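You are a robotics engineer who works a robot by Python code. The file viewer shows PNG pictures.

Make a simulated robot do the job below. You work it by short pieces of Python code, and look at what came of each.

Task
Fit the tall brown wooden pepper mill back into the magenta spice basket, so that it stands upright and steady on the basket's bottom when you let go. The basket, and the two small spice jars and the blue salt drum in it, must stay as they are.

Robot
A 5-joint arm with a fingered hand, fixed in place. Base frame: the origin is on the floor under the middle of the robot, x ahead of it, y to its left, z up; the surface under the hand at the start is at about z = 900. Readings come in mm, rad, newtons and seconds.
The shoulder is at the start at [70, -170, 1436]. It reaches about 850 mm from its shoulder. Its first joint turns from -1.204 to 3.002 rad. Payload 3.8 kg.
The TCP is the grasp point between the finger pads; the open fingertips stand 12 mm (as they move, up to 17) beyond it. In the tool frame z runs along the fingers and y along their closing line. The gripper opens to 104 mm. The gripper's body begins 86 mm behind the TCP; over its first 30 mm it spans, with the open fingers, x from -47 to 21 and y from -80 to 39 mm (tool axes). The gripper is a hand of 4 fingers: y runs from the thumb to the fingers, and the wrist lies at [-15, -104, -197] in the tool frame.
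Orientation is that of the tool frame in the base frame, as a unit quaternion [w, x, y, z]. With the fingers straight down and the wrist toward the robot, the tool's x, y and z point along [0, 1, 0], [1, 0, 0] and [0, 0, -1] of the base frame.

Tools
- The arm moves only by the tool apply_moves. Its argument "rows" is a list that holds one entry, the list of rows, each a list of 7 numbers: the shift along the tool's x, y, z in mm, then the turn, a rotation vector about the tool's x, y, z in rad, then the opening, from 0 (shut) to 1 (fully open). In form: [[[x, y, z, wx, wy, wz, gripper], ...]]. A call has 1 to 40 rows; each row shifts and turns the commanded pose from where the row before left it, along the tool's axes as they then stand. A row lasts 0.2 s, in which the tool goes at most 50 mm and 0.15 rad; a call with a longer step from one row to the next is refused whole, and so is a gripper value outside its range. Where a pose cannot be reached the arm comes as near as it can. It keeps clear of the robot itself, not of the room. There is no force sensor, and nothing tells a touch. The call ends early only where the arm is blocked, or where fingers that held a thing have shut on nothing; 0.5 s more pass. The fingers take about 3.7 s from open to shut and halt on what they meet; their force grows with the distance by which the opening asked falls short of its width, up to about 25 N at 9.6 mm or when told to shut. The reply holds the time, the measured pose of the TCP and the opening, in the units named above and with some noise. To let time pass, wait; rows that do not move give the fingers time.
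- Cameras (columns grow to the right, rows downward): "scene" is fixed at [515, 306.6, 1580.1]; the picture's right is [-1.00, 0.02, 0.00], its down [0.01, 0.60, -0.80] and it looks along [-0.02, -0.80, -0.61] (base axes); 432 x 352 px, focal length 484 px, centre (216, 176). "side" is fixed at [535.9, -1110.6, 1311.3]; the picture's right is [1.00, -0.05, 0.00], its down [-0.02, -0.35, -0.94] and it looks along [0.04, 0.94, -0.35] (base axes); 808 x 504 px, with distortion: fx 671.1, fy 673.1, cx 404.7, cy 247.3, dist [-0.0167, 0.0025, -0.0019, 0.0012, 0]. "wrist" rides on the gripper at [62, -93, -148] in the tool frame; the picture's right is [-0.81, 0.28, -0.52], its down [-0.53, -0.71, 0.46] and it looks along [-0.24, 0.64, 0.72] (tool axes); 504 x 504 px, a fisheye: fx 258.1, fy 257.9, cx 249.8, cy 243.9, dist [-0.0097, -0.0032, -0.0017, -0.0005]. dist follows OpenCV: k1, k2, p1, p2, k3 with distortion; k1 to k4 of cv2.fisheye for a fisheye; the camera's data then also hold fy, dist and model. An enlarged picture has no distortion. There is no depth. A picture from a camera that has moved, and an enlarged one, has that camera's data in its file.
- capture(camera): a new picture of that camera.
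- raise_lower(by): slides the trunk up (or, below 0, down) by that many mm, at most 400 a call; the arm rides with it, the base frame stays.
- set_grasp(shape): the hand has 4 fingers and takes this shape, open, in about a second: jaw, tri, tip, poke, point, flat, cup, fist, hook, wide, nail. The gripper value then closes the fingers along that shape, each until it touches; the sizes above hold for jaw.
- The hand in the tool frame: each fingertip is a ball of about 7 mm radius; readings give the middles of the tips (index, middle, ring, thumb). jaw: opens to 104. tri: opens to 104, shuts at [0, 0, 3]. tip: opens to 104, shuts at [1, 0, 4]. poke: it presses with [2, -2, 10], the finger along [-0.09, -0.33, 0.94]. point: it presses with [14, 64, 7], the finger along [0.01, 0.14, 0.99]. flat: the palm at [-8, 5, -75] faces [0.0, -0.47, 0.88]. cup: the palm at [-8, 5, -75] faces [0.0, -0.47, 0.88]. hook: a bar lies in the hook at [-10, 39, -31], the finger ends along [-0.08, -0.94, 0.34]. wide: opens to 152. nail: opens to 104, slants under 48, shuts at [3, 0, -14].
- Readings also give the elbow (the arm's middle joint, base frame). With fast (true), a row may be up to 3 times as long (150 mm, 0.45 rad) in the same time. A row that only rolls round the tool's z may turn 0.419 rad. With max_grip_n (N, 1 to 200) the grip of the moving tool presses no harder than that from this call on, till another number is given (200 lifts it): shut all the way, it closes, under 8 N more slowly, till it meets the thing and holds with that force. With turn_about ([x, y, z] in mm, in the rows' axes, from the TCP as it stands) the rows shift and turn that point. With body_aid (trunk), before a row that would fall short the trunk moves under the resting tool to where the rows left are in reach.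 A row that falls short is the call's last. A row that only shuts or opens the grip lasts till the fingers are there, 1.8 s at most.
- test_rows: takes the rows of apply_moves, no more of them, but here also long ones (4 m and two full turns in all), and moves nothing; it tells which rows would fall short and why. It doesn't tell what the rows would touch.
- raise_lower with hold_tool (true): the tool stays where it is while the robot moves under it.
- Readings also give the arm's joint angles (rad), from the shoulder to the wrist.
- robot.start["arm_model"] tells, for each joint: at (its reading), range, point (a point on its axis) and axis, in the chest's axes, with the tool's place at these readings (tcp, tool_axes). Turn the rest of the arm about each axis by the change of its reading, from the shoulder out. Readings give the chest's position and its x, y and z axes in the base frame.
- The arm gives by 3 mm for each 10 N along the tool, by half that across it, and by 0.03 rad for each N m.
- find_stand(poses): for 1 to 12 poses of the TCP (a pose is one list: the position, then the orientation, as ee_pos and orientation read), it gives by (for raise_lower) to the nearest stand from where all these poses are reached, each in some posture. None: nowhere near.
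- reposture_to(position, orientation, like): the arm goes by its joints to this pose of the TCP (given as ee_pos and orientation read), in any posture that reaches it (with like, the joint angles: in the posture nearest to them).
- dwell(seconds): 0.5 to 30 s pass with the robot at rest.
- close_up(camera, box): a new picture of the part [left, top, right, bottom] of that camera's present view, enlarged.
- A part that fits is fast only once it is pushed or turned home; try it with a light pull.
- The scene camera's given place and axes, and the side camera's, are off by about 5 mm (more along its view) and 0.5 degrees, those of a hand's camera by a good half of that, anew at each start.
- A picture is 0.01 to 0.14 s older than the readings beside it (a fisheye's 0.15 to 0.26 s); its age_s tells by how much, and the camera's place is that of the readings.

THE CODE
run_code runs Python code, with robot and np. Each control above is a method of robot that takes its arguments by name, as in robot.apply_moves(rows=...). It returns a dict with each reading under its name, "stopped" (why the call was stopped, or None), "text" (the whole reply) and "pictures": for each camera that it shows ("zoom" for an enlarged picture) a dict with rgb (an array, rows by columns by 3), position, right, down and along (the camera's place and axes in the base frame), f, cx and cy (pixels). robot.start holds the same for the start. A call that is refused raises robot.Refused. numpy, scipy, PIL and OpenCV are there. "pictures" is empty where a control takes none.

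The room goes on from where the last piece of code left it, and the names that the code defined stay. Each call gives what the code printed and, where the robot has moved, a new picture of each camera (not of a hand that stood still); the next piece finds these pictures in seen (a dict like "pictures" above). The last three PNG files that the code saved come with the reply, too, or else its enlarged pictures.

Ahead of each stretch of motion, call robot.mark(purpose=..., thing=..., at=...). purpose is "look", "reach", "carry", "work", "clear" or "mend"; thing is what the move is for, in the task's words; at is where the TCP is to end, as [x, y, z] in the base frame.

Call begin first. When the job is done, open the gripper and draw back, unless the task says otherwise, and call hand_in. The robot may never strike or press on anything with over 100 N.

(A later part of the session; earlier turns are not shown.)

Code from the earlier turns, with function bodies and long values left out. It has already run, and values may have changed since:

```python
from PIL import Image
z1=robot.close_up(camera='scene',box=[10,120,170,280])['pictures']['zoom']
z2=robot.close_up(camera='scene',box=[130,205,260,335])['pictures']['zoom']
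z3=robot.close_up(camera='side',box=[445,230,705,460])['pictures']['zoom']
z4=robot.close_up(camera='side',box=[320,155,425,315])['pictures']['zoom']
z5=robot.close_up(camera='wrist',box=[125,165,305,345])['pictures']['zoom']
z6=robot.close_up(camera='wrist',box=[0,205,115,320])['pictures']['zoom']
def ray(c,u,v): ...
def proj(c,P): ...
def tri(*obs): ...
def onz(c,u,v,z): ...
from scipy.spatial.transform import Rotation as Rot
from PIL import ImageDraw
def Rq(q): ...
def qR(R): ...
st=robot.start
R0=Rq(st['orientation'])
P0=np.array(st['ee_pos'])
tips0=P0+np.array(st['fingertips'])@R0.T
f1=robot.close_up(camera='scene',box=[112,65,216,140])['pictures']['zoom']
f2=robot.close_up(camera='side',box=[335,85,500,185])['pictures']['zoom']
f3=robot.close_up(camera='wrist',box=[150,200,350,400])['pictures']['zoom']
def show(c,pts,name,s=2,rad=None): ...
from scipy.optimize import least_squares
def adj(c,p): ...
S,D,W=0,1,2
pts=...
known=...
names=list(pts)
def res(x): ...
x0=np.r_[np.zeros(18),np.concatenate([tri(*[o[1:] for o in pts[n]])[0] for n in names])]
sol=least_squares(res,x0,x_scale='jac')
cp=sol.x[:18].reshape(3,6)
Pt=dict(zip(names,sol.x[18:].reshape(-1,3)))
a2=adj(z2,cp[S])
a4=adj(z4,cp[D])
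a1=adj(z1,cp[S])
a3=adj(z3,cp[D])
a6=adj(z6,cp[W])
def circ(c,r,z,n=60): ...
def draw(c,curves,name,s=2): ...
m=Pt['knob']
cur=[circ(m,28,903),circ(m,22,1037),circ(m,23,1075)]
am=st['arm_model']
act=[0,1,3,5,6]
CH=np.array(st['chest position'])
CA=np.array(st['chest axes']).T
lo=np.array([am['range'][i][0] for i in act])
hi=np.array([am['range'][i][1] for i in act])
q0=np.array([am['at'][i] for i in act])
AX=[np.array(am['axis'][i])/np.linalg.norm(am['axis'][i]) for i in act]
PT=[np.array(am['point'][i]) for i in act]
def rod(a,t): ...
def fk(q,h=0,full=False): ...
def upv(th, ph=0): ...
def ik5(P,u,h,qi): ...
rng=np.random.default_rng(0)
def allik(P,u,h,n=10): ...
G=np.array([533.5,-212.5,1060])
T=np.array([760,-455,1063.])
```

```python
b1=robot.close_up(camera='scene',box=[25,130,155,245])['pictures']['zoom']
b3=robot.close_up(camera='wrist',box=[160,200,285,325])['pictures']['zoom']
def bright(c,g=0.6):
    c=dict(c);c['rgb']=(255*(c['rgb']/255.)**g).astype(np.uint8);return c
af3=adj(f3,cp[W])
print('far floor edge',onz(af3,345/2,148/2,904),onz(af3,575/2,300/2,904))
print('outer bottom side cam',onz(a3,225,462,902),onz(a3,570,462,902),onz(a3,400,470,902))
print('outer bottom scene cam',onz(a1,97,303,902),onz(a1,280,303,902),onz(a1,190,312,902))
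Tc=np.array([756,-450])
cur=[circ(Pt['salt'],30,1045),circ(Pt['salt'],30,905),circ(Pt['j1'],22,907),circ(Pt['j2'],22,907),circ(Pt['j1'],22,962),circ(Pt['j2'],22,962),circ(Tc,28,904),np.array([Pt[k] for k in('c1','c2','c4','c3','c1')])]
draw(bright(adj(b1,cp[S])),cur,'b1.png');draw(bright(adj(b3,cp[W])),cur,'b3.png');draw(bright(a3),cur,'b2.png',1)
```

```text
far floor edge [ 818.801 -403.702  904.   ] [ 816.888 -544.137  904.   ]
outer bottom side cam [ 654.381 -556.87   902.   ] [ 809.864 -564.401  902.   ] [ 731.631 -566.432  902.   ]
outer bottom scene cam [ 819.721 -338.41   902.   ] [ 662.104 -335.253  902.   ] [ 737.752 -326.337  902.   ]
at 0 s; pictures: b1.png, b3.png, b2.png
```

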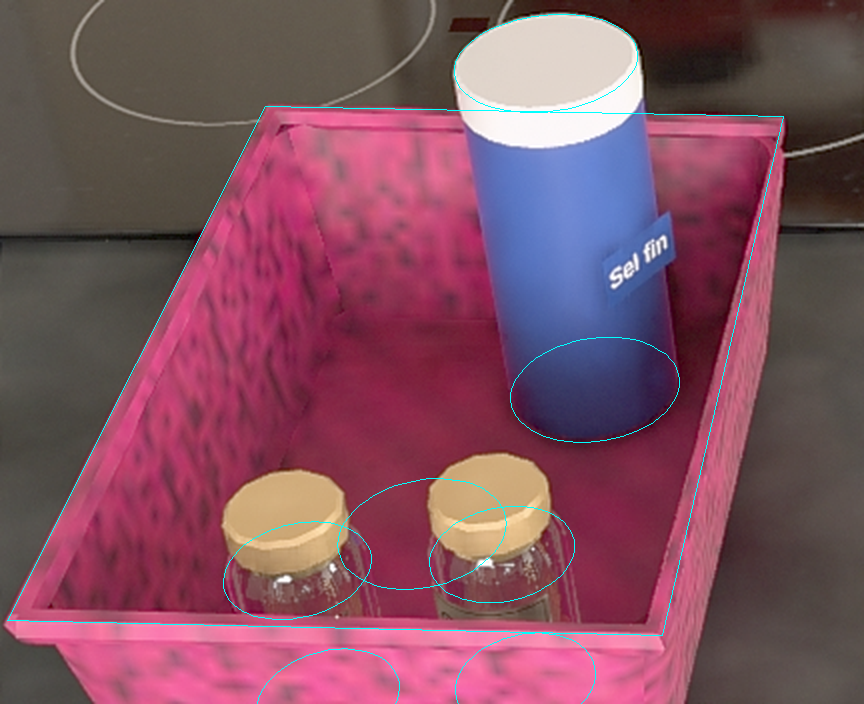

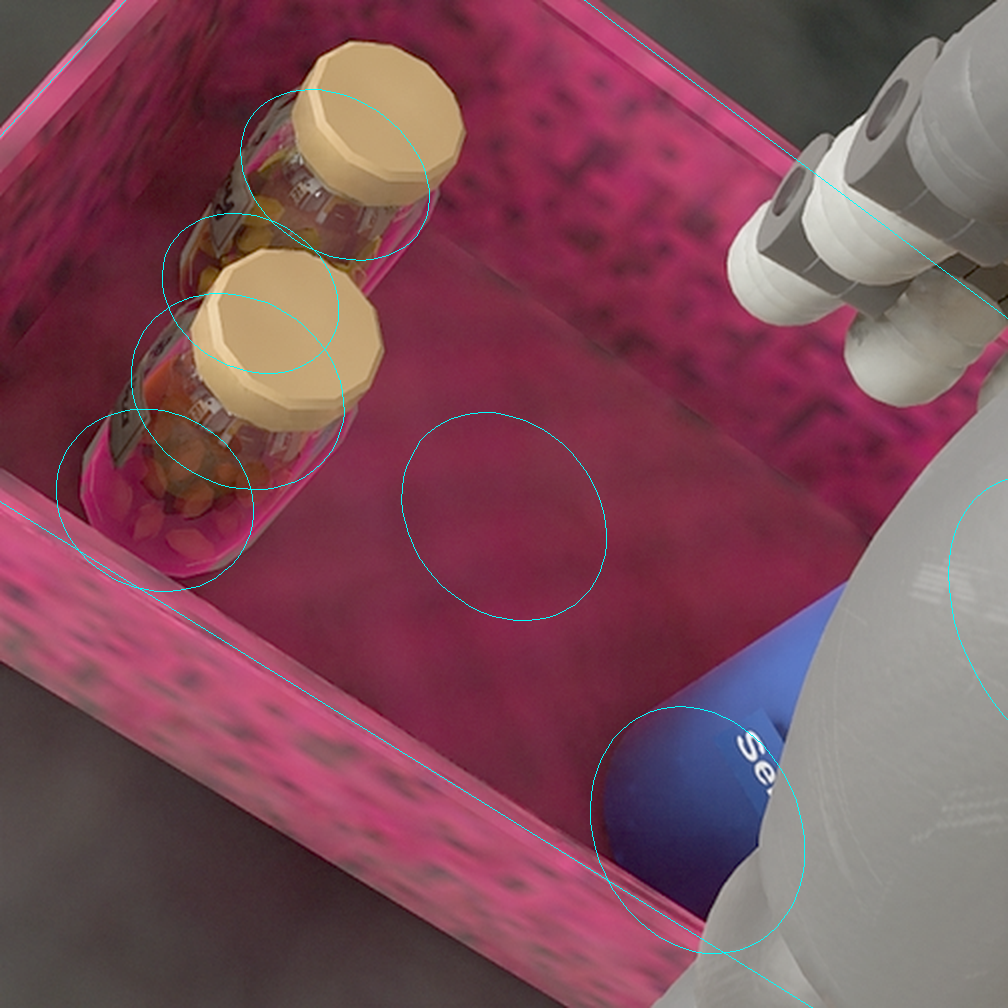

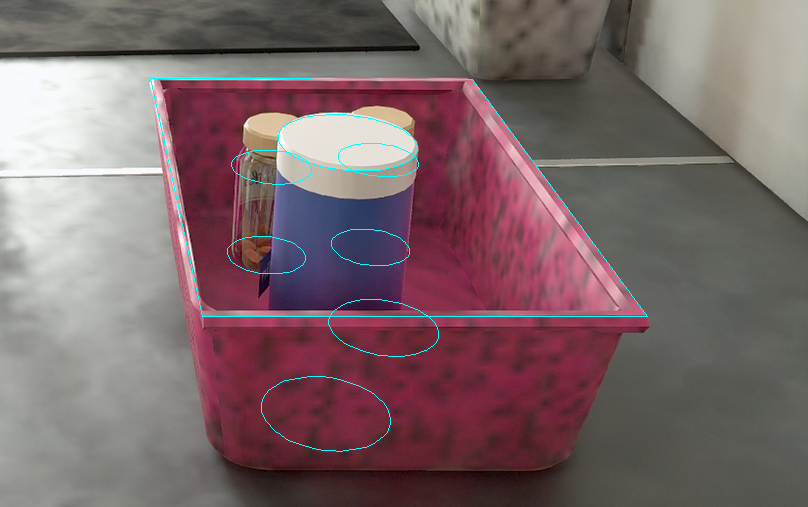

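```python
TH=45;U=upv(TH);M=np.array([533.5,-212.5])
qg,e=ik5(np.r_[M,1068],U,0,np.array([-0.02,0.22,2.05,-1.1,1.3]));Pg,Rg=fk(qg)
hd=Rg[:,2].copy();hd[2]=0;hd/=np.linalg.norm(hd)
G=np.r_[M,1068]-3*hd
qg,e=ik5(G,U,0,qg);Pg,Rg=fk(qg);print(G,qg,e,Rg)
qp,e=ik5(G-60*Rg[:,2],U,0,qg);print(qp,fk(qp)[0])
for z in(1068,1100,1140,1190):
    for dx in(0,10,15):
        qt,e=ik5(np.array([756+dx,-450,z]),U,0,np.array([.9,.4,.5,-.5,1.3]));print(z,dx,qt,round(e,2))
# hand points in the tool frame
HP=np.array([[6,59,3],[-11,59,4],[-28,60,0],[0,-60,2],[0,-52,-20],[0,-40,-55],[-32,57,-41],[6,45,-41],[-12,60,-41],[-8,5,-75],[-40,30,-77],[15,30,-77],[-47,-40,-110],[62,-93,-148]],float)
def clear_mill(P,R):
    X=P+HP@R.T;dr=np.maximum(np.linalg.norm(X[:,:2]-M,axis=1)-24,0);dz=np.maximum(X[:,2]-1098,0);return (np.hypot(dr,dz)-9).min()
from scipy.interpolate import BSpline
qn,e=ik5(G-110*Rg[:,2],U,0,qp)
def spl(x):
    C=np.vstack([q0,x.reshape(-1,5),qn,qp]);n=len(C);k=3
    return BSpline(np.r_[[0]*k,np.linspace(0,1,n-k+1),[1]*k],C,k)
ss=np.linspace(0,1,31)
def cost(x):
    Q=spl(x)(ss);F=[fk(q) for q in Q];P=np.array([f[0] for f in F])
    w=np.array([Rot.from_matrix(F[i][1].T@F[i+1][1]).as_rotvec() for i in range(30)])
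    return np.r_[np.diff(P,axis=0).ravel()/10,np.diff(P,2,axis=0).ravel()/3,w.ravel()*10,np.diff(Q,axis=0).ravel()*5,np.diff(Q,2,axis=0).ravel()*20,[max(0,35-clear_mill(*f))/3 for f in F],np.maximum(0,Q-hi+.12).ravel()*50,np.maximum(0,lo+.12-Q).ravel()*50]
so=least_squares(cost,np.linspace(q0,qn,6)[1:-1].ravel(),max_nfev=40);sp=spl(so.x)
for s in ss[::2]:
    P,R,js=fk(sp(s),0,True);print(sp(s),P.round(),R[:,2].round(2),'el',js[2].round(),'wr',js[3].round(),round(clear_mill(P,R)))
```

```text
[ 531.14  -214.352 1068.   ] [-0.059  0.243  2.076 -1.065  1.324] 0.009977249862469511 [[ 0.558  0.615  0.558]
 [ 0.435 -0.789  0.435]
 [ 0.707 -0.    -0.707]]
[-0.115  0.383  2.271 -1.229  1.495] [ 497.676 -240.436 1110.424]
1068 0 [ 0.803  0.406  0.671 -0.573  1.367] 0.01
1068 10 [ 0.878  0.396  0.535 -0.503  1.332] 0.01
1068 15 [ 0.929  0.39   0.439 -0.452  1.309] 0.01
1100 0 [ 0.785  0.419  0.815 -0.705  1.385] 0.01
1100 10 [ 0.841  0.409  0.715 -0.653  1.356] 0.01
1100 15 [ 0.873  0.404  0.656 -0.623  1.34 ] 0.01
1140 0 [ 0.793  0.433  0.939 -0.842  1.394] 0.01
1140 10 [ 0.84   0.423  0.856 -0.798  1.367] 0.01
1140 15 [ 0.866  0.418  0.81  -0.773  1.353] 0.01
1190 0 [ 0.832  0.447  1.043 -0.987  1.389] 0.01
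1190 10 [ 0.873  0.436  0.969 -0.946  1.364] 0.01
1190 15 [ 0.895  0.431  0.928 -0.924  1.351] 0.01
[-0.924  2.38   1.549  0.023  2.38 ] [ 580. -413. 1152.] [ 0.  0. -1.] el [ 284. -404. 1560.] wr [ 475. -428. 1350.] 176
[-0.865  2.306  1.65  -0.059  2.379] [ 565. -406. 1156.] [ 0.05  0.06 -1.  ] el [ 263. -421. 1561.] wr [ 451. -426. 1347.] 167
[-0.806  2.22   1.745 -0.14   2.37 ] [ 552. -398. 1158.] [ 0.1   0.11 -0.99] el [ 239. -440. 1556.] wr [ 427. -424. 1342.] 159
[-0.749  2.12   1.835 -0.222  2.351] [ 538. -389. 1161.] [ 0.16  0.17 -0.97] el [ 212. -459. 1545.] wr [ 402. -420. 1336.] 151
[-0.692  2.004  1.92  -0.306  2.32 ] [ 526. -381. 1163.] [ 0.23  0.22 -0.95] el [ 184. -478. 1526.] wr [ 378. -415. 1328.] 144
[-0.635  1.873  2.    -0.395  2.277] [ 514. -372. 1164.] [ 0.3   0.26 -0.92] el [ 154. -494. 1499.] wr [ 355. -407. 1317.] 136
[-0.58   1.728  2.075 -0.487  2.221] [ 505. -362. 1164.] [ 0.37  0.3  -0.88] el [ 124. -505. 1464.] wr [ 334. -395. 1305.] 127
[-0.525  1.572  2.142 -0.583  2.152] [ 496. -351. 1164.] [ 0.44  0.32 -0.84] el [  96. -509. 1421.] wr [ 316. -381. 1293.] 118
[-0.471  1.406  2.201 -0.68   2.071] [ 490. -340. 1163.] [ 0.51  0.33 -0.8 ] el [  71. -504. 1372.] wr [ 301. -363. 1281.] 108
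[-0.418  1.236  2.253 -0.78   1.983] [ 485. -329. 1160.] [ 0.56  0.33 -0.76] el [  52. -490. 1321.] wr [ 291. -343. 1271.] 98
[-0.364  1.067  2.297 -0.887  1.895] [ 481. -316. 1157.] [ 0.6   0.33 -0.73] el [  39. -467. 1272.] wr [ 284. -321. 1264.] 89
[-0.309  0.905  2.336 -1.004  1.815] [ 478. -304. 1154.] [ 0.62  0.32 -0.71] el [  35. -437. 1227.] wr [ 282. -299. 1261.] 80
[-0.253  0.758  2.368 -1.131  1.751] [ 476. -290. 1150.] [ 0.63  0.32 -0.7 ] el [  37. -403. 1189.] wr [ 283. -278. 1262.] 74
[-0.198  0.623  2.38  -1.24   1.69 ] [ 476. -276. 1144.] [ 0.63  0.33 -0.7 ] el [  45. -368. 1159.] wr [ 287. -260. 1264.] 68
[-0.15   0.499  2.355 -1.287  1.612] [ 482. -260. 1132.] [ 0.61  0.35 -0.71] el [  55. -332. 1136.] wr [ 298. -246. 1258.] 57
[-0.115  0.383  2.271 -1.229  1.495] [ 498. -240. 1110.] [ 0.59  0.39 -0.71] el [  63. -296. 1119.] wr [ 315. -237. 1239.] 40
at 0 s; pictures: none, as the robot has not moved
```

```python
def mkrows(P,R,poses,g):
    rows=[];gs=g if hasattr(g,'__len__') else [g]*len(poses)
    for (Pn,Rn),gi in zip(poses,gs):
        rows.append([float(v) for v in np.r_[R.T@(Pn-P),Rot.from_matrix(R.T@Rn).as_rotvec(),gi]]);P,R=Pn,Rn
    return rows
Pc,Rc=P0.copy(),R0.copy()
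poses=[fk(sp(s)) for s in np.linspace(0,1,15)[1:]]
rows=mkrows(Pc,Rc,poses,1.0);print(np.array(rows))
print(robot.test_rows(rows=[rows])['text'])
print(robot.test_rows(rows=[mkrows(Pc,Rc,poses+[(Pg,Rg)],1.0)])['text'])
qt,e=ik5(np.array([753,-451,1070]),U,0,np.array([.9,.4,.5,-.5,1.3]));Pt_,Rt_=fk(qt)
print(robot.find_stand(poses=[list(map(float,list(Pg)+qR(Rg))),list(map(float,list(Pt_)+qR(Rt_)))])['text'])
```

```text
[[  9.219 -15.945  -2.956  -0.051   0.062   0.051   1.   ]
 [  7.94  -15.133  -3.352  -0.053   0.065   0.053   1.   ]
 [  7.719 -14.667  -2.988  -0.058   0.068   0.056   1.   ]
 [  7.576 -14.112  -2.254  -0.064   0.07    0.059   1.   ]
 [  7.617 -13.386  -1.359  -0.068   0.069   0.064   1.   ]
 [  7.696 -12.504  -0.357  -0.069   0.065   0.069   1.   ]
 [  7.446 -11.86    1.006  -0.066   0.058   0.074   1.   ]
 [  6.843 -11.699   2.768  -0.059   0.047   0.079   1.   ]
 [  6.378 -11.736   4.275  -0.048   0.036   0.088   1.   ]
 [  5.932 -12.017   5.215  -0.033   0.024   0.099   1.   ]
 [  5.182 -12.481   5.463  -0.015   0.012   0.111   1.   ]
 [  3.576 -13.136   8.281   0.006   0.003   0.105   1.   ]
 [  2.222 -12.68   17.667   0.03   -0.001   0.066   1.   ]
 [  1.657  -9.626  33.643   0.047   0.     -0.008   1.   ]]
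every row is in reach
fingertips at the last pose, as now bent (base frame): [[534.0, -285.0, 1113.0], [526.0, -292.0, 1100.0], [513.0, -300.0, 1091.0], [466.0, -190.0, 1110.0]]
every row is in reach
fingertips at the last pose, as now bent (base frame): [[571.0, -255.0, 1071.0], [563.0, -263.0, 1058.0], [551.0, -272.0, 1049.0], [495.0, -166.0, 1067.0]]
by: None
at 0 s; pictures: scene, wrist, side
```

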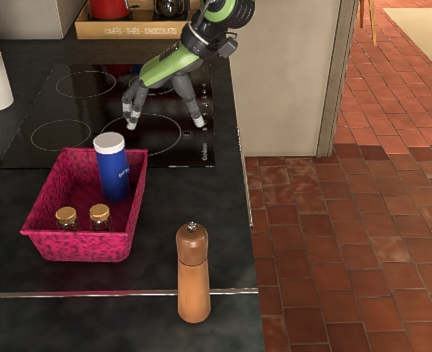

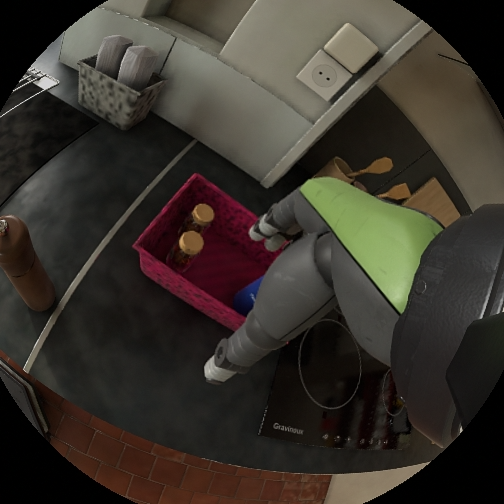

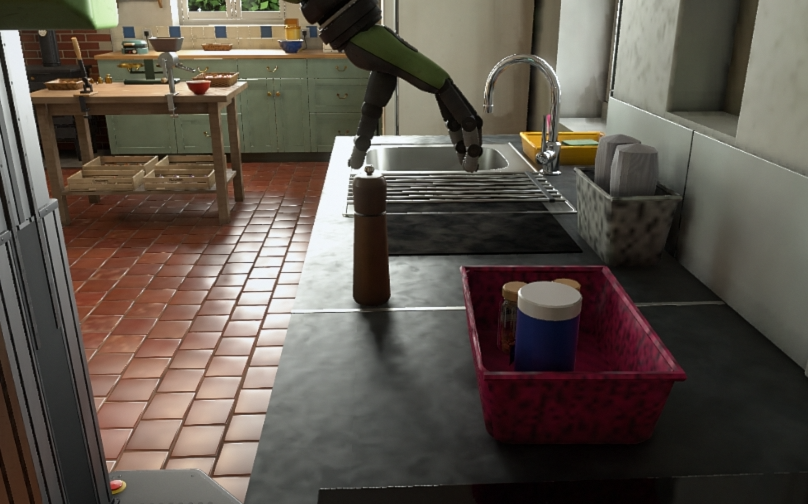

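```python
def along(Ps,u,h,qi):
    out=[];qs=[]
    for P in Ps:
        qi,e=ik5(np.array(P,float),u,h,qi);assert e<0.5,(P,e);out.append(fk(qi,h));qs.append(qi)
    return out,np.array(qs)
way=[G,G+[0,0,40],G+[5,-5,90],[570,-250,1195],[630,-320,1205],[700,-395,1205],[753,-451,1195],[753,-451,1150],[753,-451,1110],[753,-451,1070],[753,-451,1062]]
ps,qs=along(way,U,0,qg);print(qs)
print(robot.test_rows(rows=[mkrows(Pc,Rc,poses+ps,1.0)])['text'])
for P,R in((Pg,Rg),(Pt_,Rt_)): print(robot.find_stand(poses=[list(map(float,list(P)+qR(R)))])['text'])
```

```text
[[-0.059  0.243  2.076 -1.065  1.324]
 [-0.008  0.254  2.175 -1.219  1.338]
 [ 0.098  0.27   2.26  -1.417  1.356]
 [ 0.262  0.32   2.187 -1.525  1.406]
 [ 0.424  0.408  1.915 -1.451  1.483]
 [ 0.626  0.447  1.506 -1.257  1.467]
 [ 0.827  0.452  1.069 -1.01   1.396]
 [ 0.787  0.44   0.984 -0.883  1.402]
 [ 0.771  0.427  0.873 -0.753  1.397]
 [ 0.785  0.41   0.711 -0.597  1.378]
 [ 0.793  0.407  0.668 -0.561  1.372]]
every row is in reach
fingertips at the last pose, as now bent (base frame): [[777.0, -503.0, 1065.0], [766.0, -508.0, 1052.0], [752.0, -512.0, 1043.0], [735.0, -394.0, 1061.0]]
by: 0.0
by: -400.0
at 0 s; pictures: scene, wrist, side
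```

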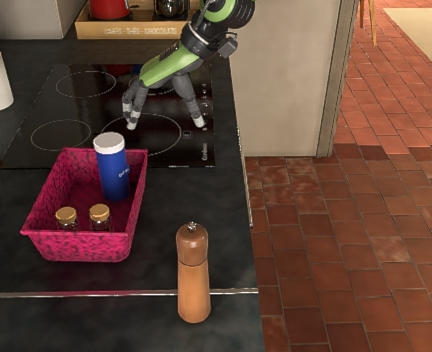

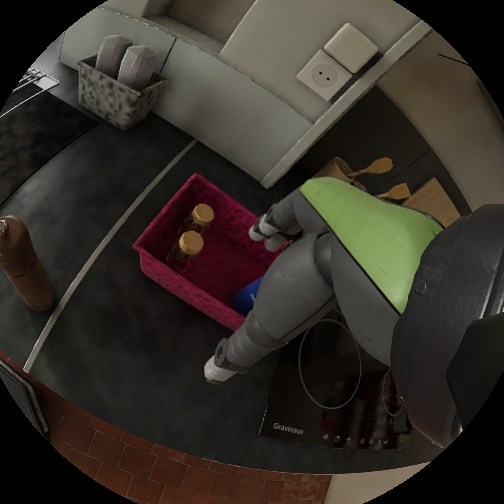

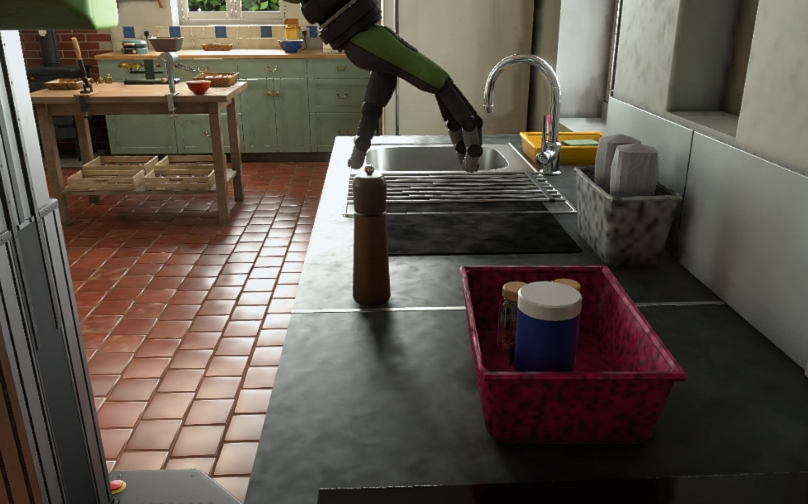

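```python
def go(poses,g,**kw):
    global Pc,Rc,last
    rows=mkrows(Pc,Rc,poses,g)
    last=robot.apply_moves(rows=[rows],**kw);print(last['text'])
    Pc,Rc=poses[-1]
    print('stopped',last['stopped'],'err',np.array(last['ee_pos'])-Pc,Rot.from_matrix(Rq(last['orientation'])@Rc.T).as_rotvec())
    return last
robot.mark(purpose='reach',thing='pepper mill',at=[float(v) for v in Pg])
r=go(poses,1.0)
```

```text
time_s: 3.5
ee_pos: [498.7, -240.2, 1110.4]
orientation: [-0.111, 0.885, 0.267, 0.366]
opening: 103.8
shape: jaw
fingertips: [[5.6, 58.2, 3.0], [-11.7, 58.8, 4.1], [-27.9, 59.3, 0.4], [0.2, -58.8, 1.8]]
joint angles: [-0.112, 0.379, 0.0, 2.269, 0.0, -1.23, 1.491]
elbow: [62.7, -296.3, 1121.1]
joints allow a turn about the tool's z of: [0.524, -0.175]
trunk travel left (down, up): [-888.0, 52.0]
chest position: [-0.2, -0.6, 1435.3]
chest axes: [[1.0, 0.0, 0.0003], [0.0, 1.0, 0.0006], [-0.0003, -0.0006, 1.0]]
stopped None err [ 1.024  0.236 -0.024] [ 0.     0.001 -0.   ]
at 3 s; pictures: scene, wrist, side
```

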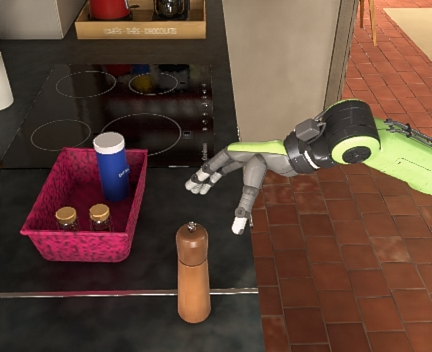

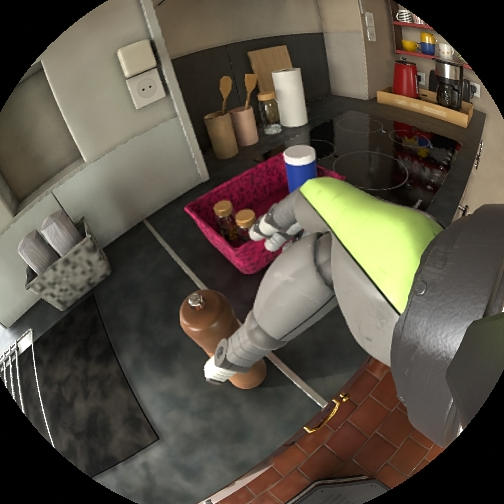

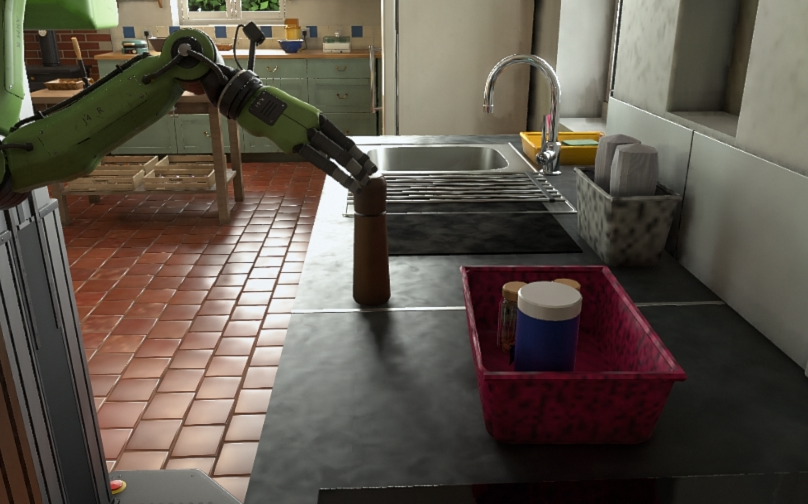

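```python
def tipsof(r): return np.array(r['ee_pos'])+np.array(r['fingertips'])@Rq(r['orientation']).T
def wadj(c,r):
    Rr=Rq(r['orientation'])@R0.T;return adj(c,np.r_[Rr@cp[W][:3],Rr@cp[W][3:]])
def ball(c,P,rad=7):
    t=np.linspace(0,2*np.pi,30);d=P-c['position'];d/=np.linalg.norm(d);a=np.cross(d,c['down']);a/=np.linalg.norm(a);b=np.cross(d,a)
    return P+rad*(np.outer(np.cos(t),a)+np.outer(np.sin(t),b))
def zoom(cam,box):
    c=robot.close_up(camera=cam,box=box)['pictures']['zoom']
    return wadj(c,last) if cam=='wrist' else adj(c,cp[S if cam=='scene' else D])
mc=[circ(M,28,905),circ(M,22,1035),circ(M,23.5,1075),circ(M,5,1100)]
for i,(cam,box) in enumerate((('scene',[165,160,270,270]),('side',[310,130,420,230]),('wrist',[160,210,320,400]))):
    c=zoom(cam,box);draw(bright(c,.8),mc+[ball(c,t) for t in tipsof(last)],f'g{i}.png',1 if cam=='side' else 2)
```

```text
at 3 s; pictures: g0.png, g1.png, g2.png
```

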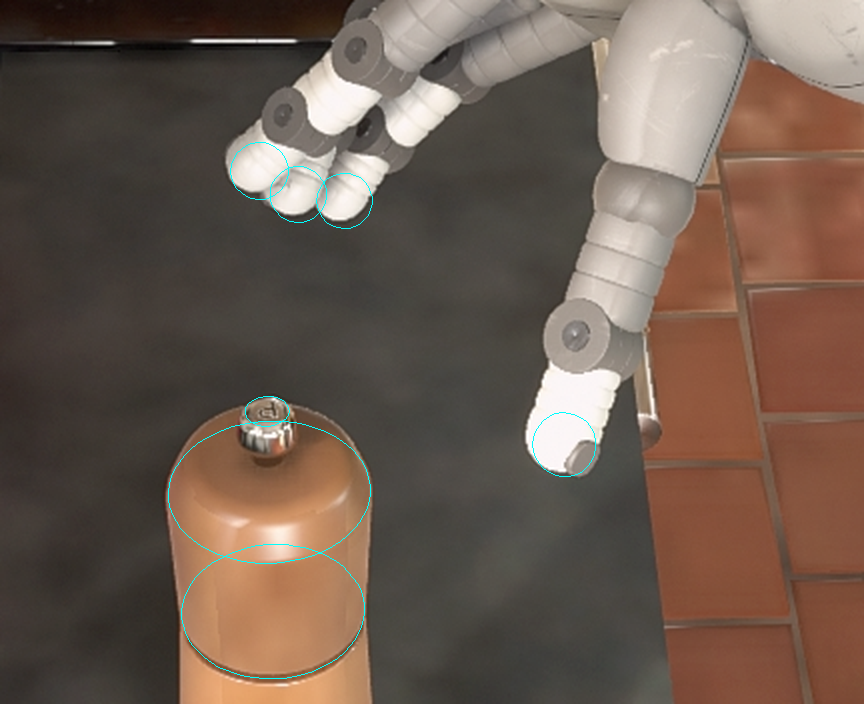

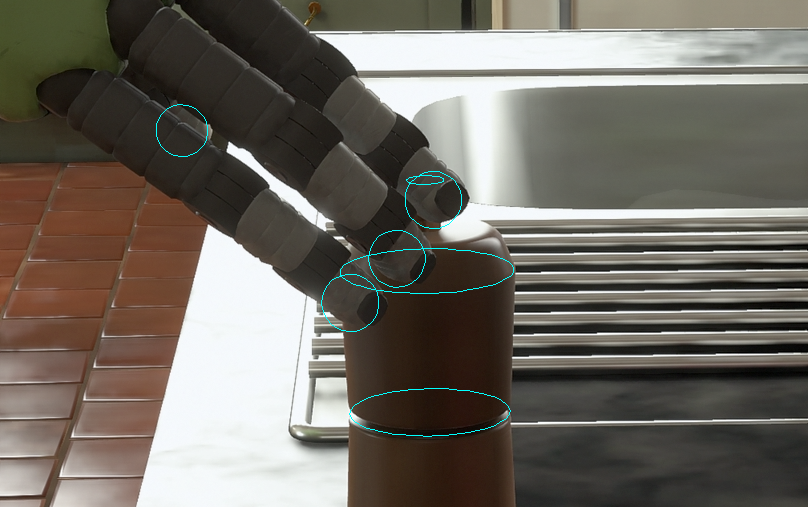

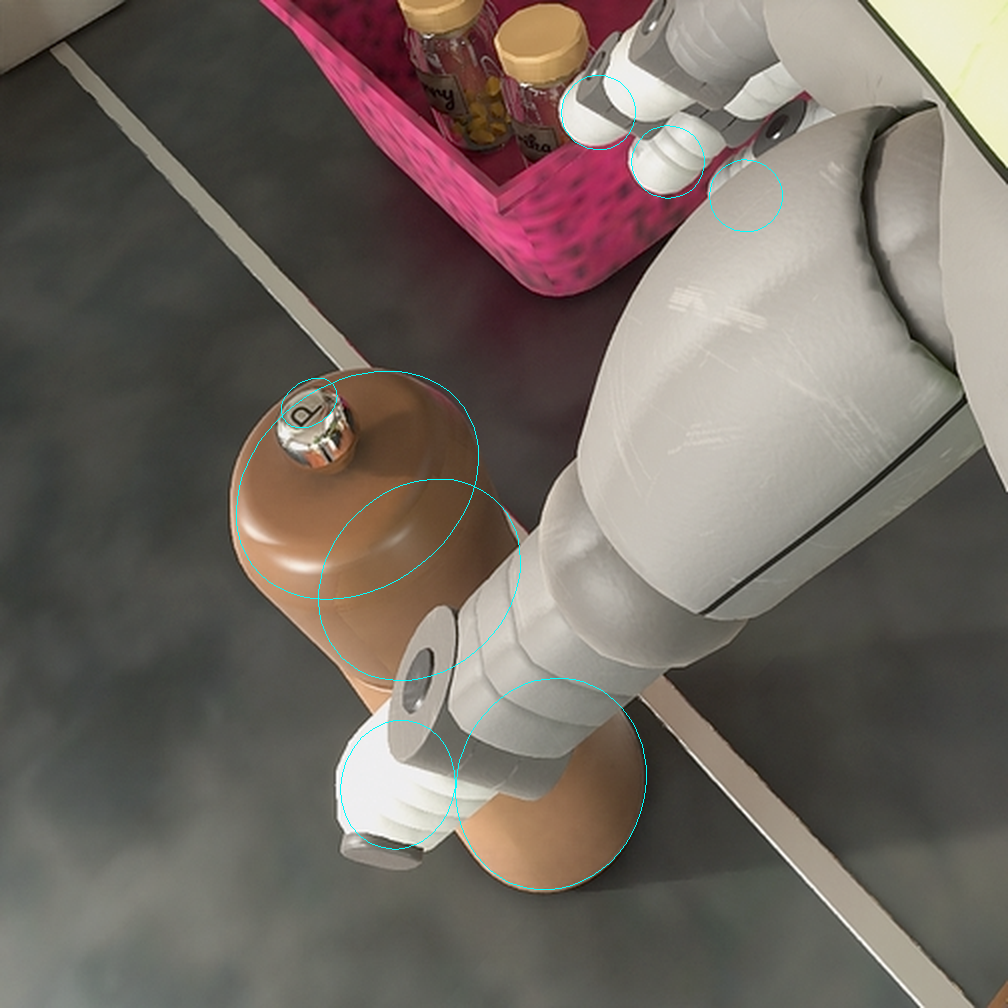

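```python
G2=G+[-1,0,-1]
ps,qs=along([Pc+(G2-Pc)*s for s in(.22,.5,.75,.92,1)],U,0,qp)
r=go(ps,[.95,.88,.8,.72,.64]);qc=qs[-1]
tp=tipsof(r);print(tp,(tp[:,:2]-M)@hd[:2],(tp[:,:2]-M)@Rc[:2,1])
for i,(cam,box) in enumerate((('scene',[150,180,255,290]),('side',[310,140,420,240]),('wrist',[160,210,320,400]))):
    c=zoom(cam,box);draw(bright(c,.8),mc,f'g{i}.png',1 if cam=='side' else 2)
```

```text
time_s: 5.0
ee_pos: [531.1, -214.2, 1067.9]
orientation: [-0.126, 0.873, 0.301, 0.362]
opening: 66.9
shape: jaw
fingertips: [[6.1, 40.3, 3.1], [-11.0, 41.2, 3.9], [-26.6, 41.1, 0.2], [0.3, -39.7, 2.4]]
joint angles: [-0.063, 0.241, 0.0, 2.077, 0.0, -1.061, 1.321]
elbow: [78.4, -251.2, 1105.3]
joints allow a turn about the tool's z of: [0.0, 0.0]
trunk travel left (down, up): [-888.0, 52.0]
chest position: [0.1, 0.0, 1435.3]
chest axes: [[1.0, 0.0, 0.0], [0.0, 1.0, 0.0002], [0.0, -0.0002, 1.0]]
stopped None err [0.96  0.152 0.9  ] [0.003 0.    0.002]
[[ 561.084 -241.907 1069.947]
 [ 552.568 -249.694 1057.271]
 [ 541.765 -258.014 1048.837]
 [ 508.108 -181.776 1066.5  ]] [  3.55   -7.958 -21.592  -1.011] [ 40.154  41.052  40.965 -39.844]
at 5 s; pictures: scene, wrist, side, g0.png, g1.png, g2.png
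```

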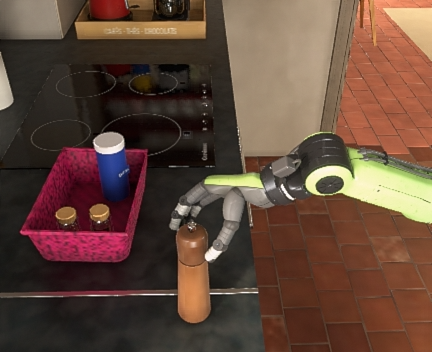

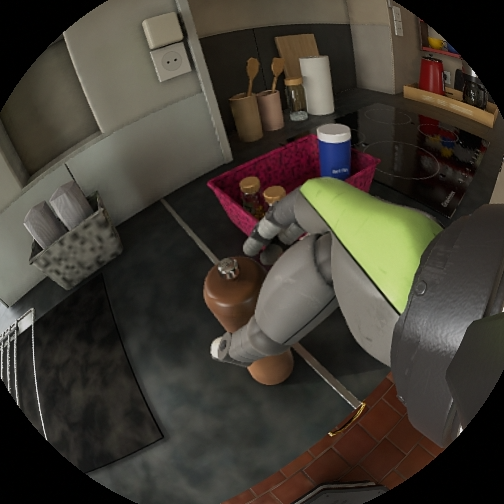

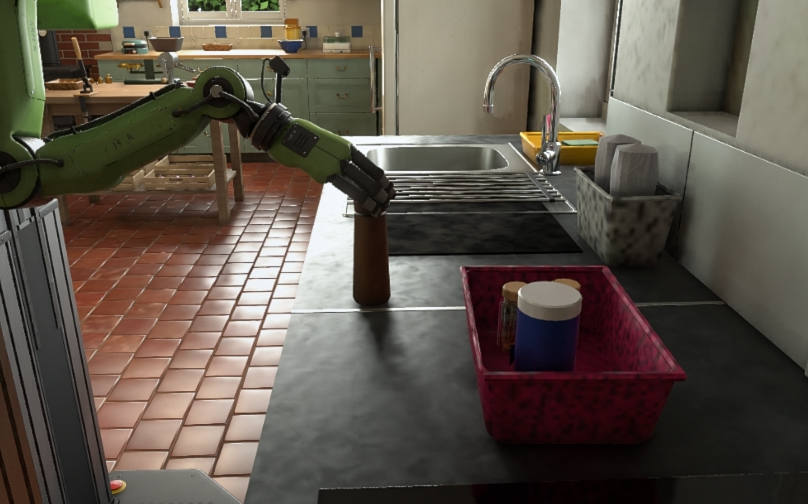

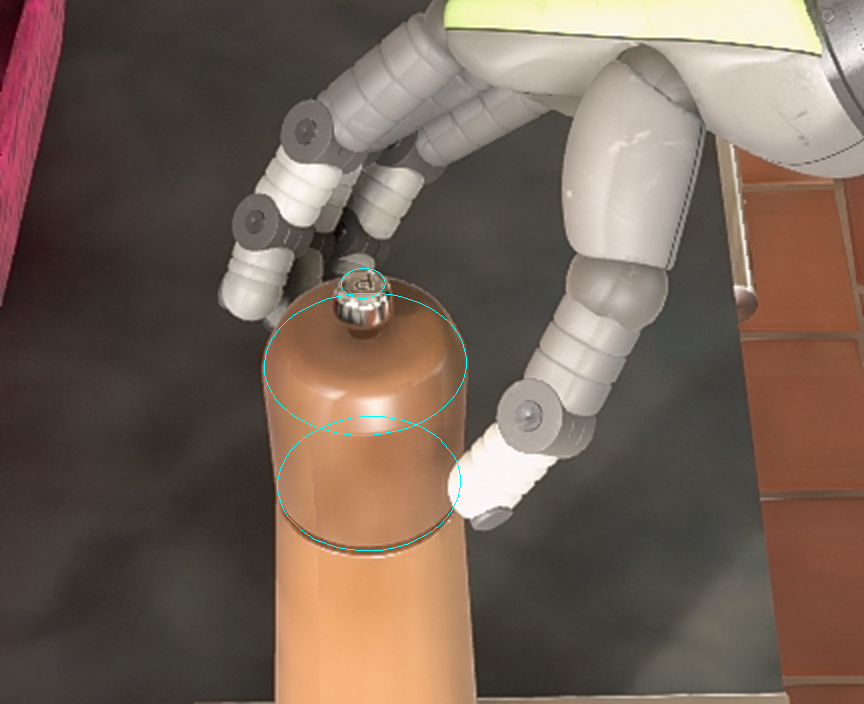

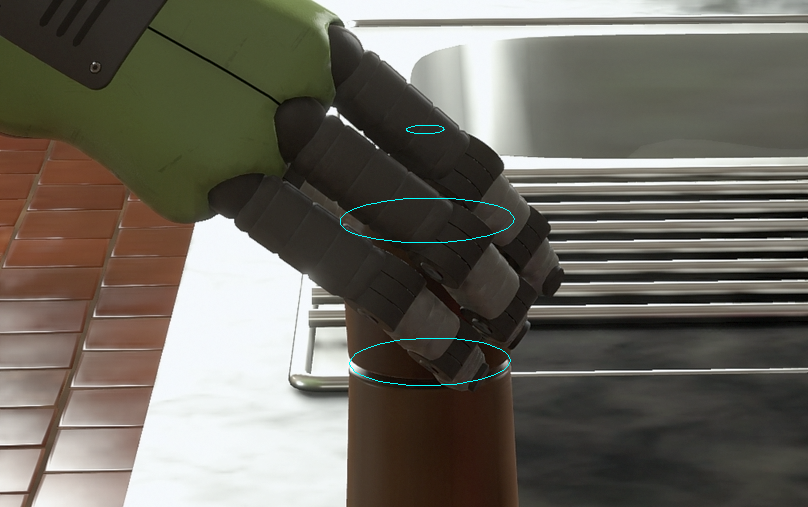

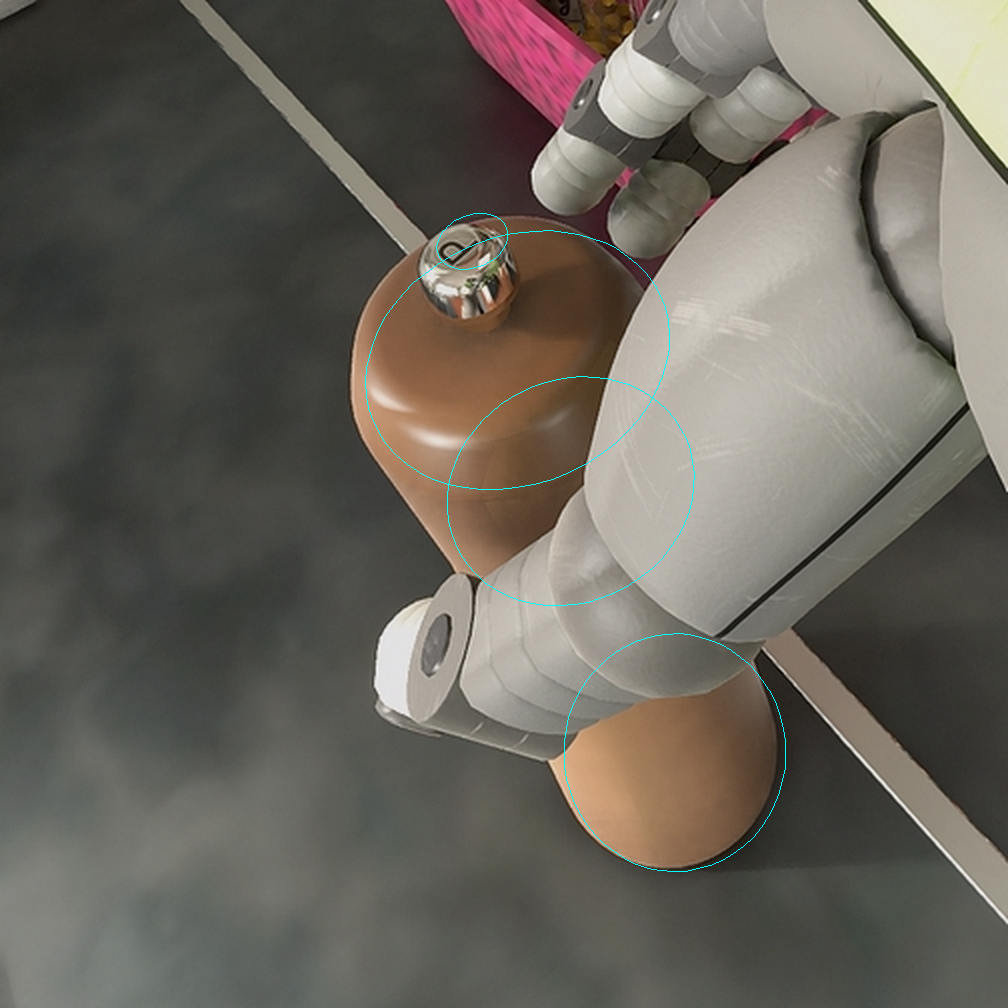

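```python
ps,qs=along([Pc+3*Rc[:,2]],U,0,qc);qc=qs[-1]
GR=0.33
r=go(ps+ps,[.56,GR])
tp=tipsof(r);print(tp,(tp[:,:2]-M)@hd[:2],(tp[:,:2]-M)@Rc[:2,1])
rg=r
for i,(cam,box) in enumerate((('scene',[130,185,260,330]),('side',[310,150,420,315]),('wrist',[160,210,320,400]))):
    c=zoom(cam,box);draw(bright(c,.8),mc,f'g{i}.png',1 if cam=='side' else 2)
wg=c
```

```text
time_s: 6.5
ee_pos: [531.8, -213.7, 1064.3]
orientation: [-0.126, 0.874, 0.301, 0.361]
opening: 38.7
shape: jaw
fingertips: [[6.5, 27.5, 3.9], [-11.4, 27.2, 3.5], [-27.2, 21.7, 0.5], [-0.5, -27.8, 2.2]]
joint angles: [-0.061, 0.234, 0.0, 2.068, 0.0, -1.056, 1.316]
elbow: [82.5, -247.5, 1105.1]
joints allow a turn about the tool's z of: [0.0, 0.0]
trunk travel left (down, up): [-888.0, 52.0]
chest position: [0.2, -0.1, 1435.3]
chest axes: [[1.0, 0.0, 0.0], [0.0, 1.0, 0.0002], [0.0, -0.0002, 1.0]]
stopped None err [-0.012 -0.653 -0.579] [ 0.002  0.003 -0.001]
[[ 554.553 -230.816 1066.051]
 [ 544.15  -238.539 1053.69 ]
 [ 530.27  -242.392 1044.668]
 [ 515.597 -191.072 1062.471]] [  5.258  -7.695 -20.993  -0.858] [ 27.409  27.054  21.509 -27.91 ]
at 6 s; pictures: scene, wrist, side, g0.png, g1.png, g2.png
```

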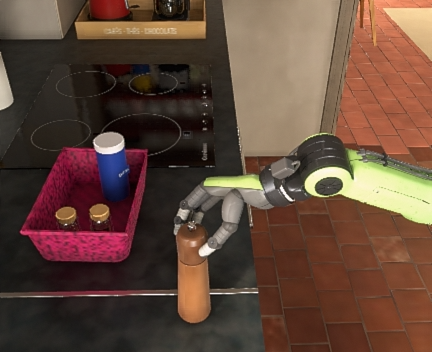

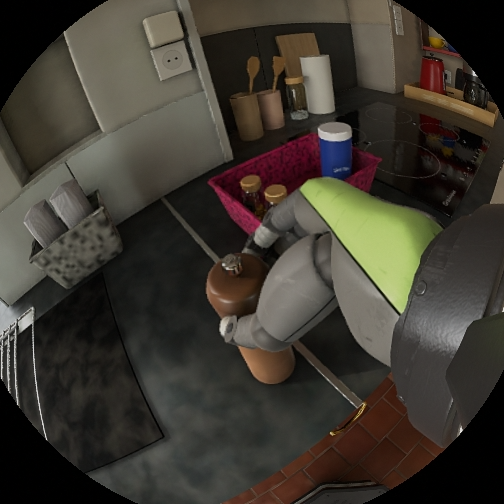

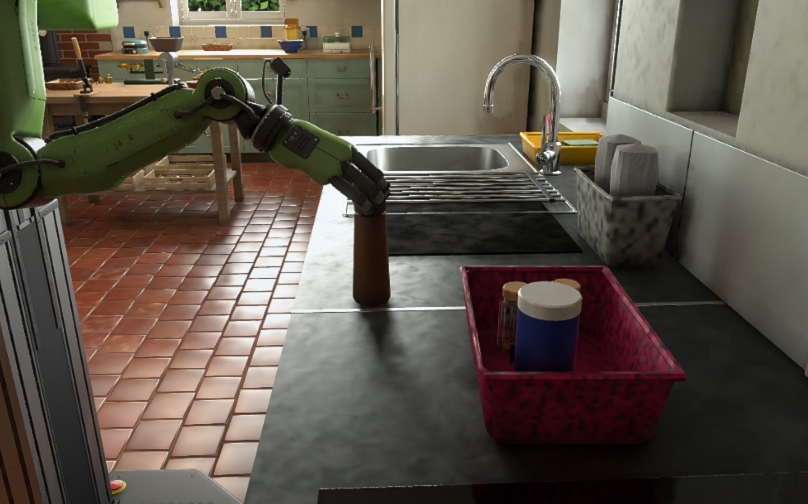

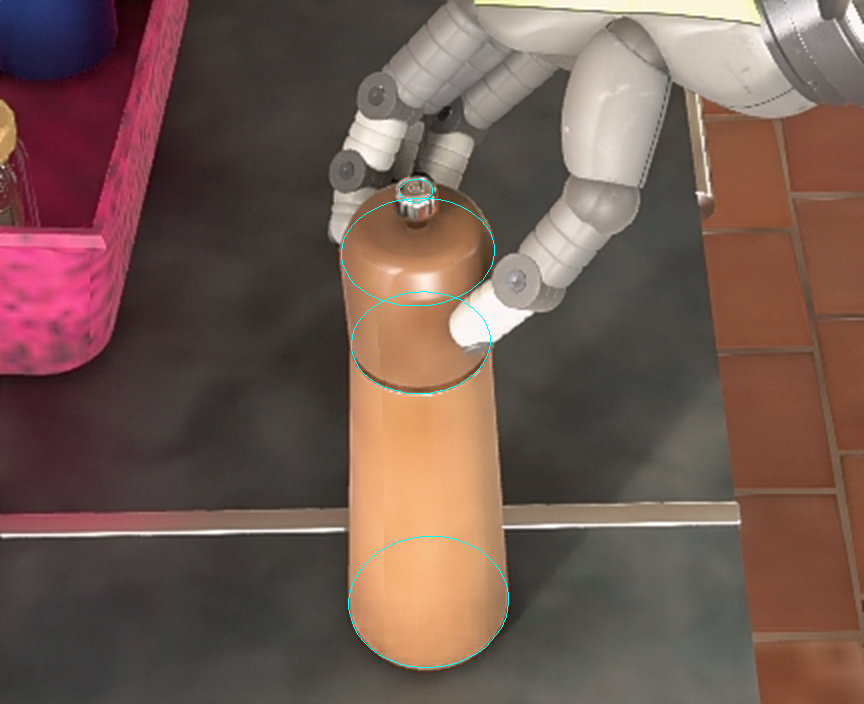

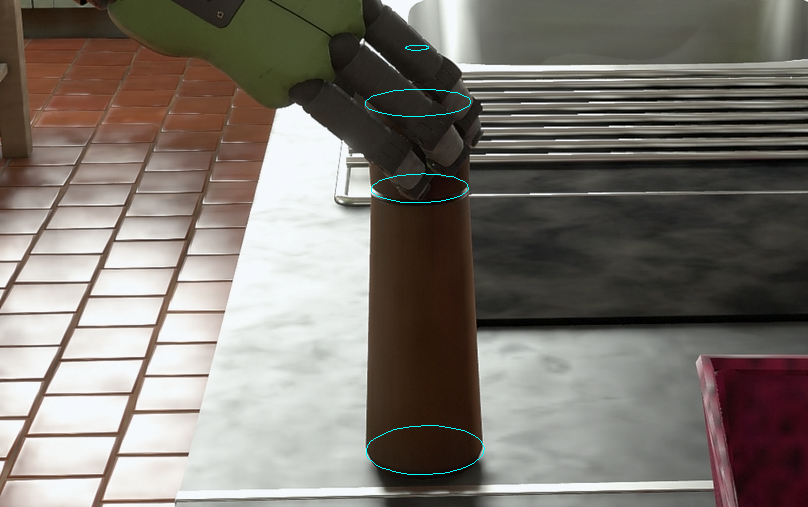

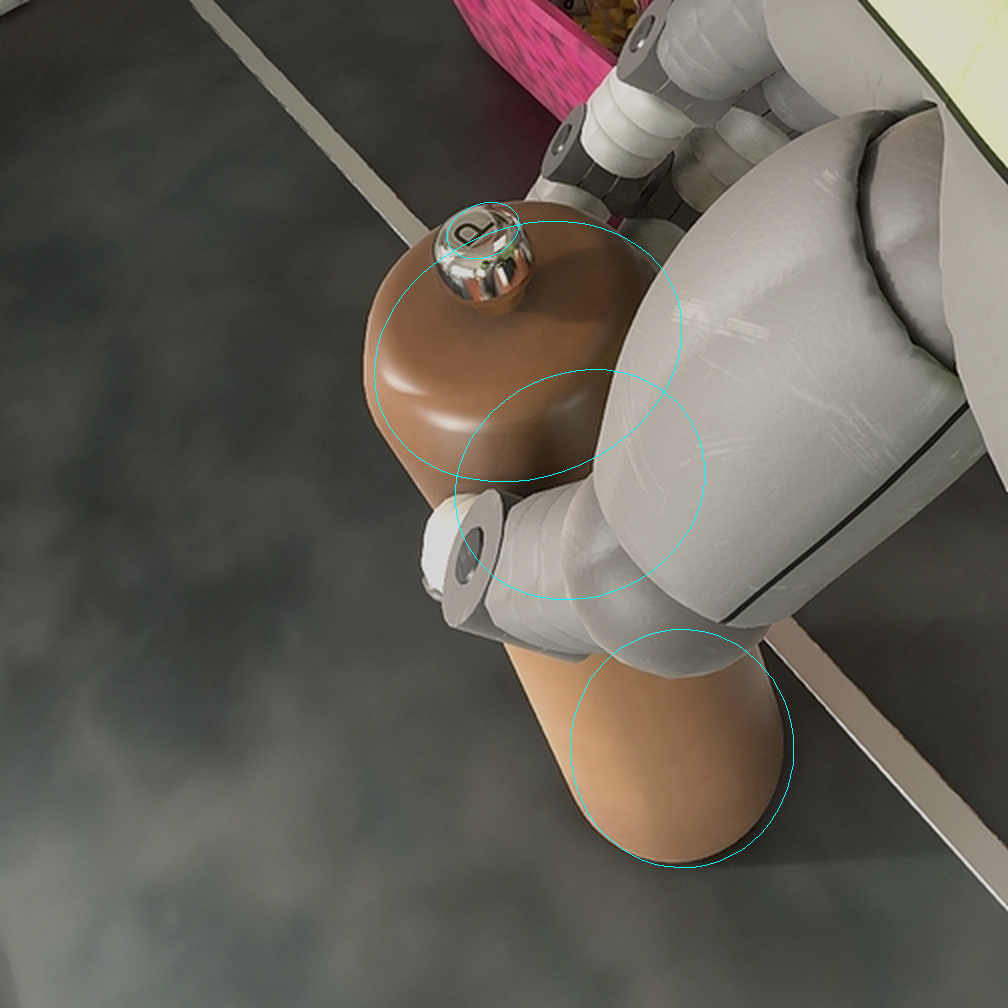

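```python
Rgr=Rq(rg['orientation']);Pgr=np.array(rg['ee_pos'])
mc_t=[(c-Pgr)@Rgr for c in mc]
def held(r): return [np.array(r['ee_pos'])+c@Rq(r['orientation']).T for c in mc_t]
Gc=Pc.copy()
robot.mark(purpose='carry',thing='pepper mill',at=[754.,-450.,1067.])
way=[Gc+d for d in([0,0,6],[0,0,20],[0,0,42],[2,-2,67],[7,-7,90],[15,-16,107],[24,-26,116])]
ps,qs=along(way,U,0,qc);qc=qs[-1]
r=go(ps,GR)
for i,(cam,box) in enumerate((('scene',[100,110,250,280]),('side',[320,70,460,245]),('wrist',[160,210,320,400]))):
    c=zoom(cam,box);draw(bright(c,.8),held(r),f'g{i}.png',1 if cam=='side' else 2)
```

```text
time_s: 8.5
ee_pos: [555.5, -238.9, 1182.1]
orientation: [-0.103, 0.889, 0.248, 0.37]
opening: 39.5
shape: jaw
fingertips: [[6.5, 27.5, 3.9], [-10.6, 27.1, 4.3], [-27.2, 21.7, 0.5], [-0.3, -29.2, 3.0]]
joint angles: [0.194, 0.307, 0.0, 2.227, 0.0, -1.489, 1.398]
elbow: [162.8, -271.9, 1124.3]
joints allow a turn about the tool's z of: [0.0, 0.0]
trunk travel left (down, up): [-888.0, 52.0]
chest position: [0.1, -0.1, 1435.3]
chest axes: [[1.0, 0.0, 0.0], [0.0, 1.0, 0.0002], [0.0, -0.0002, 1.0]]
stopped None err [-0.312  0.147  1.221] [ 0.001 -0.003  0.002]
at 8 s; pictures: scene, wrist, side, g0.png, g1.png, g2.png
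```

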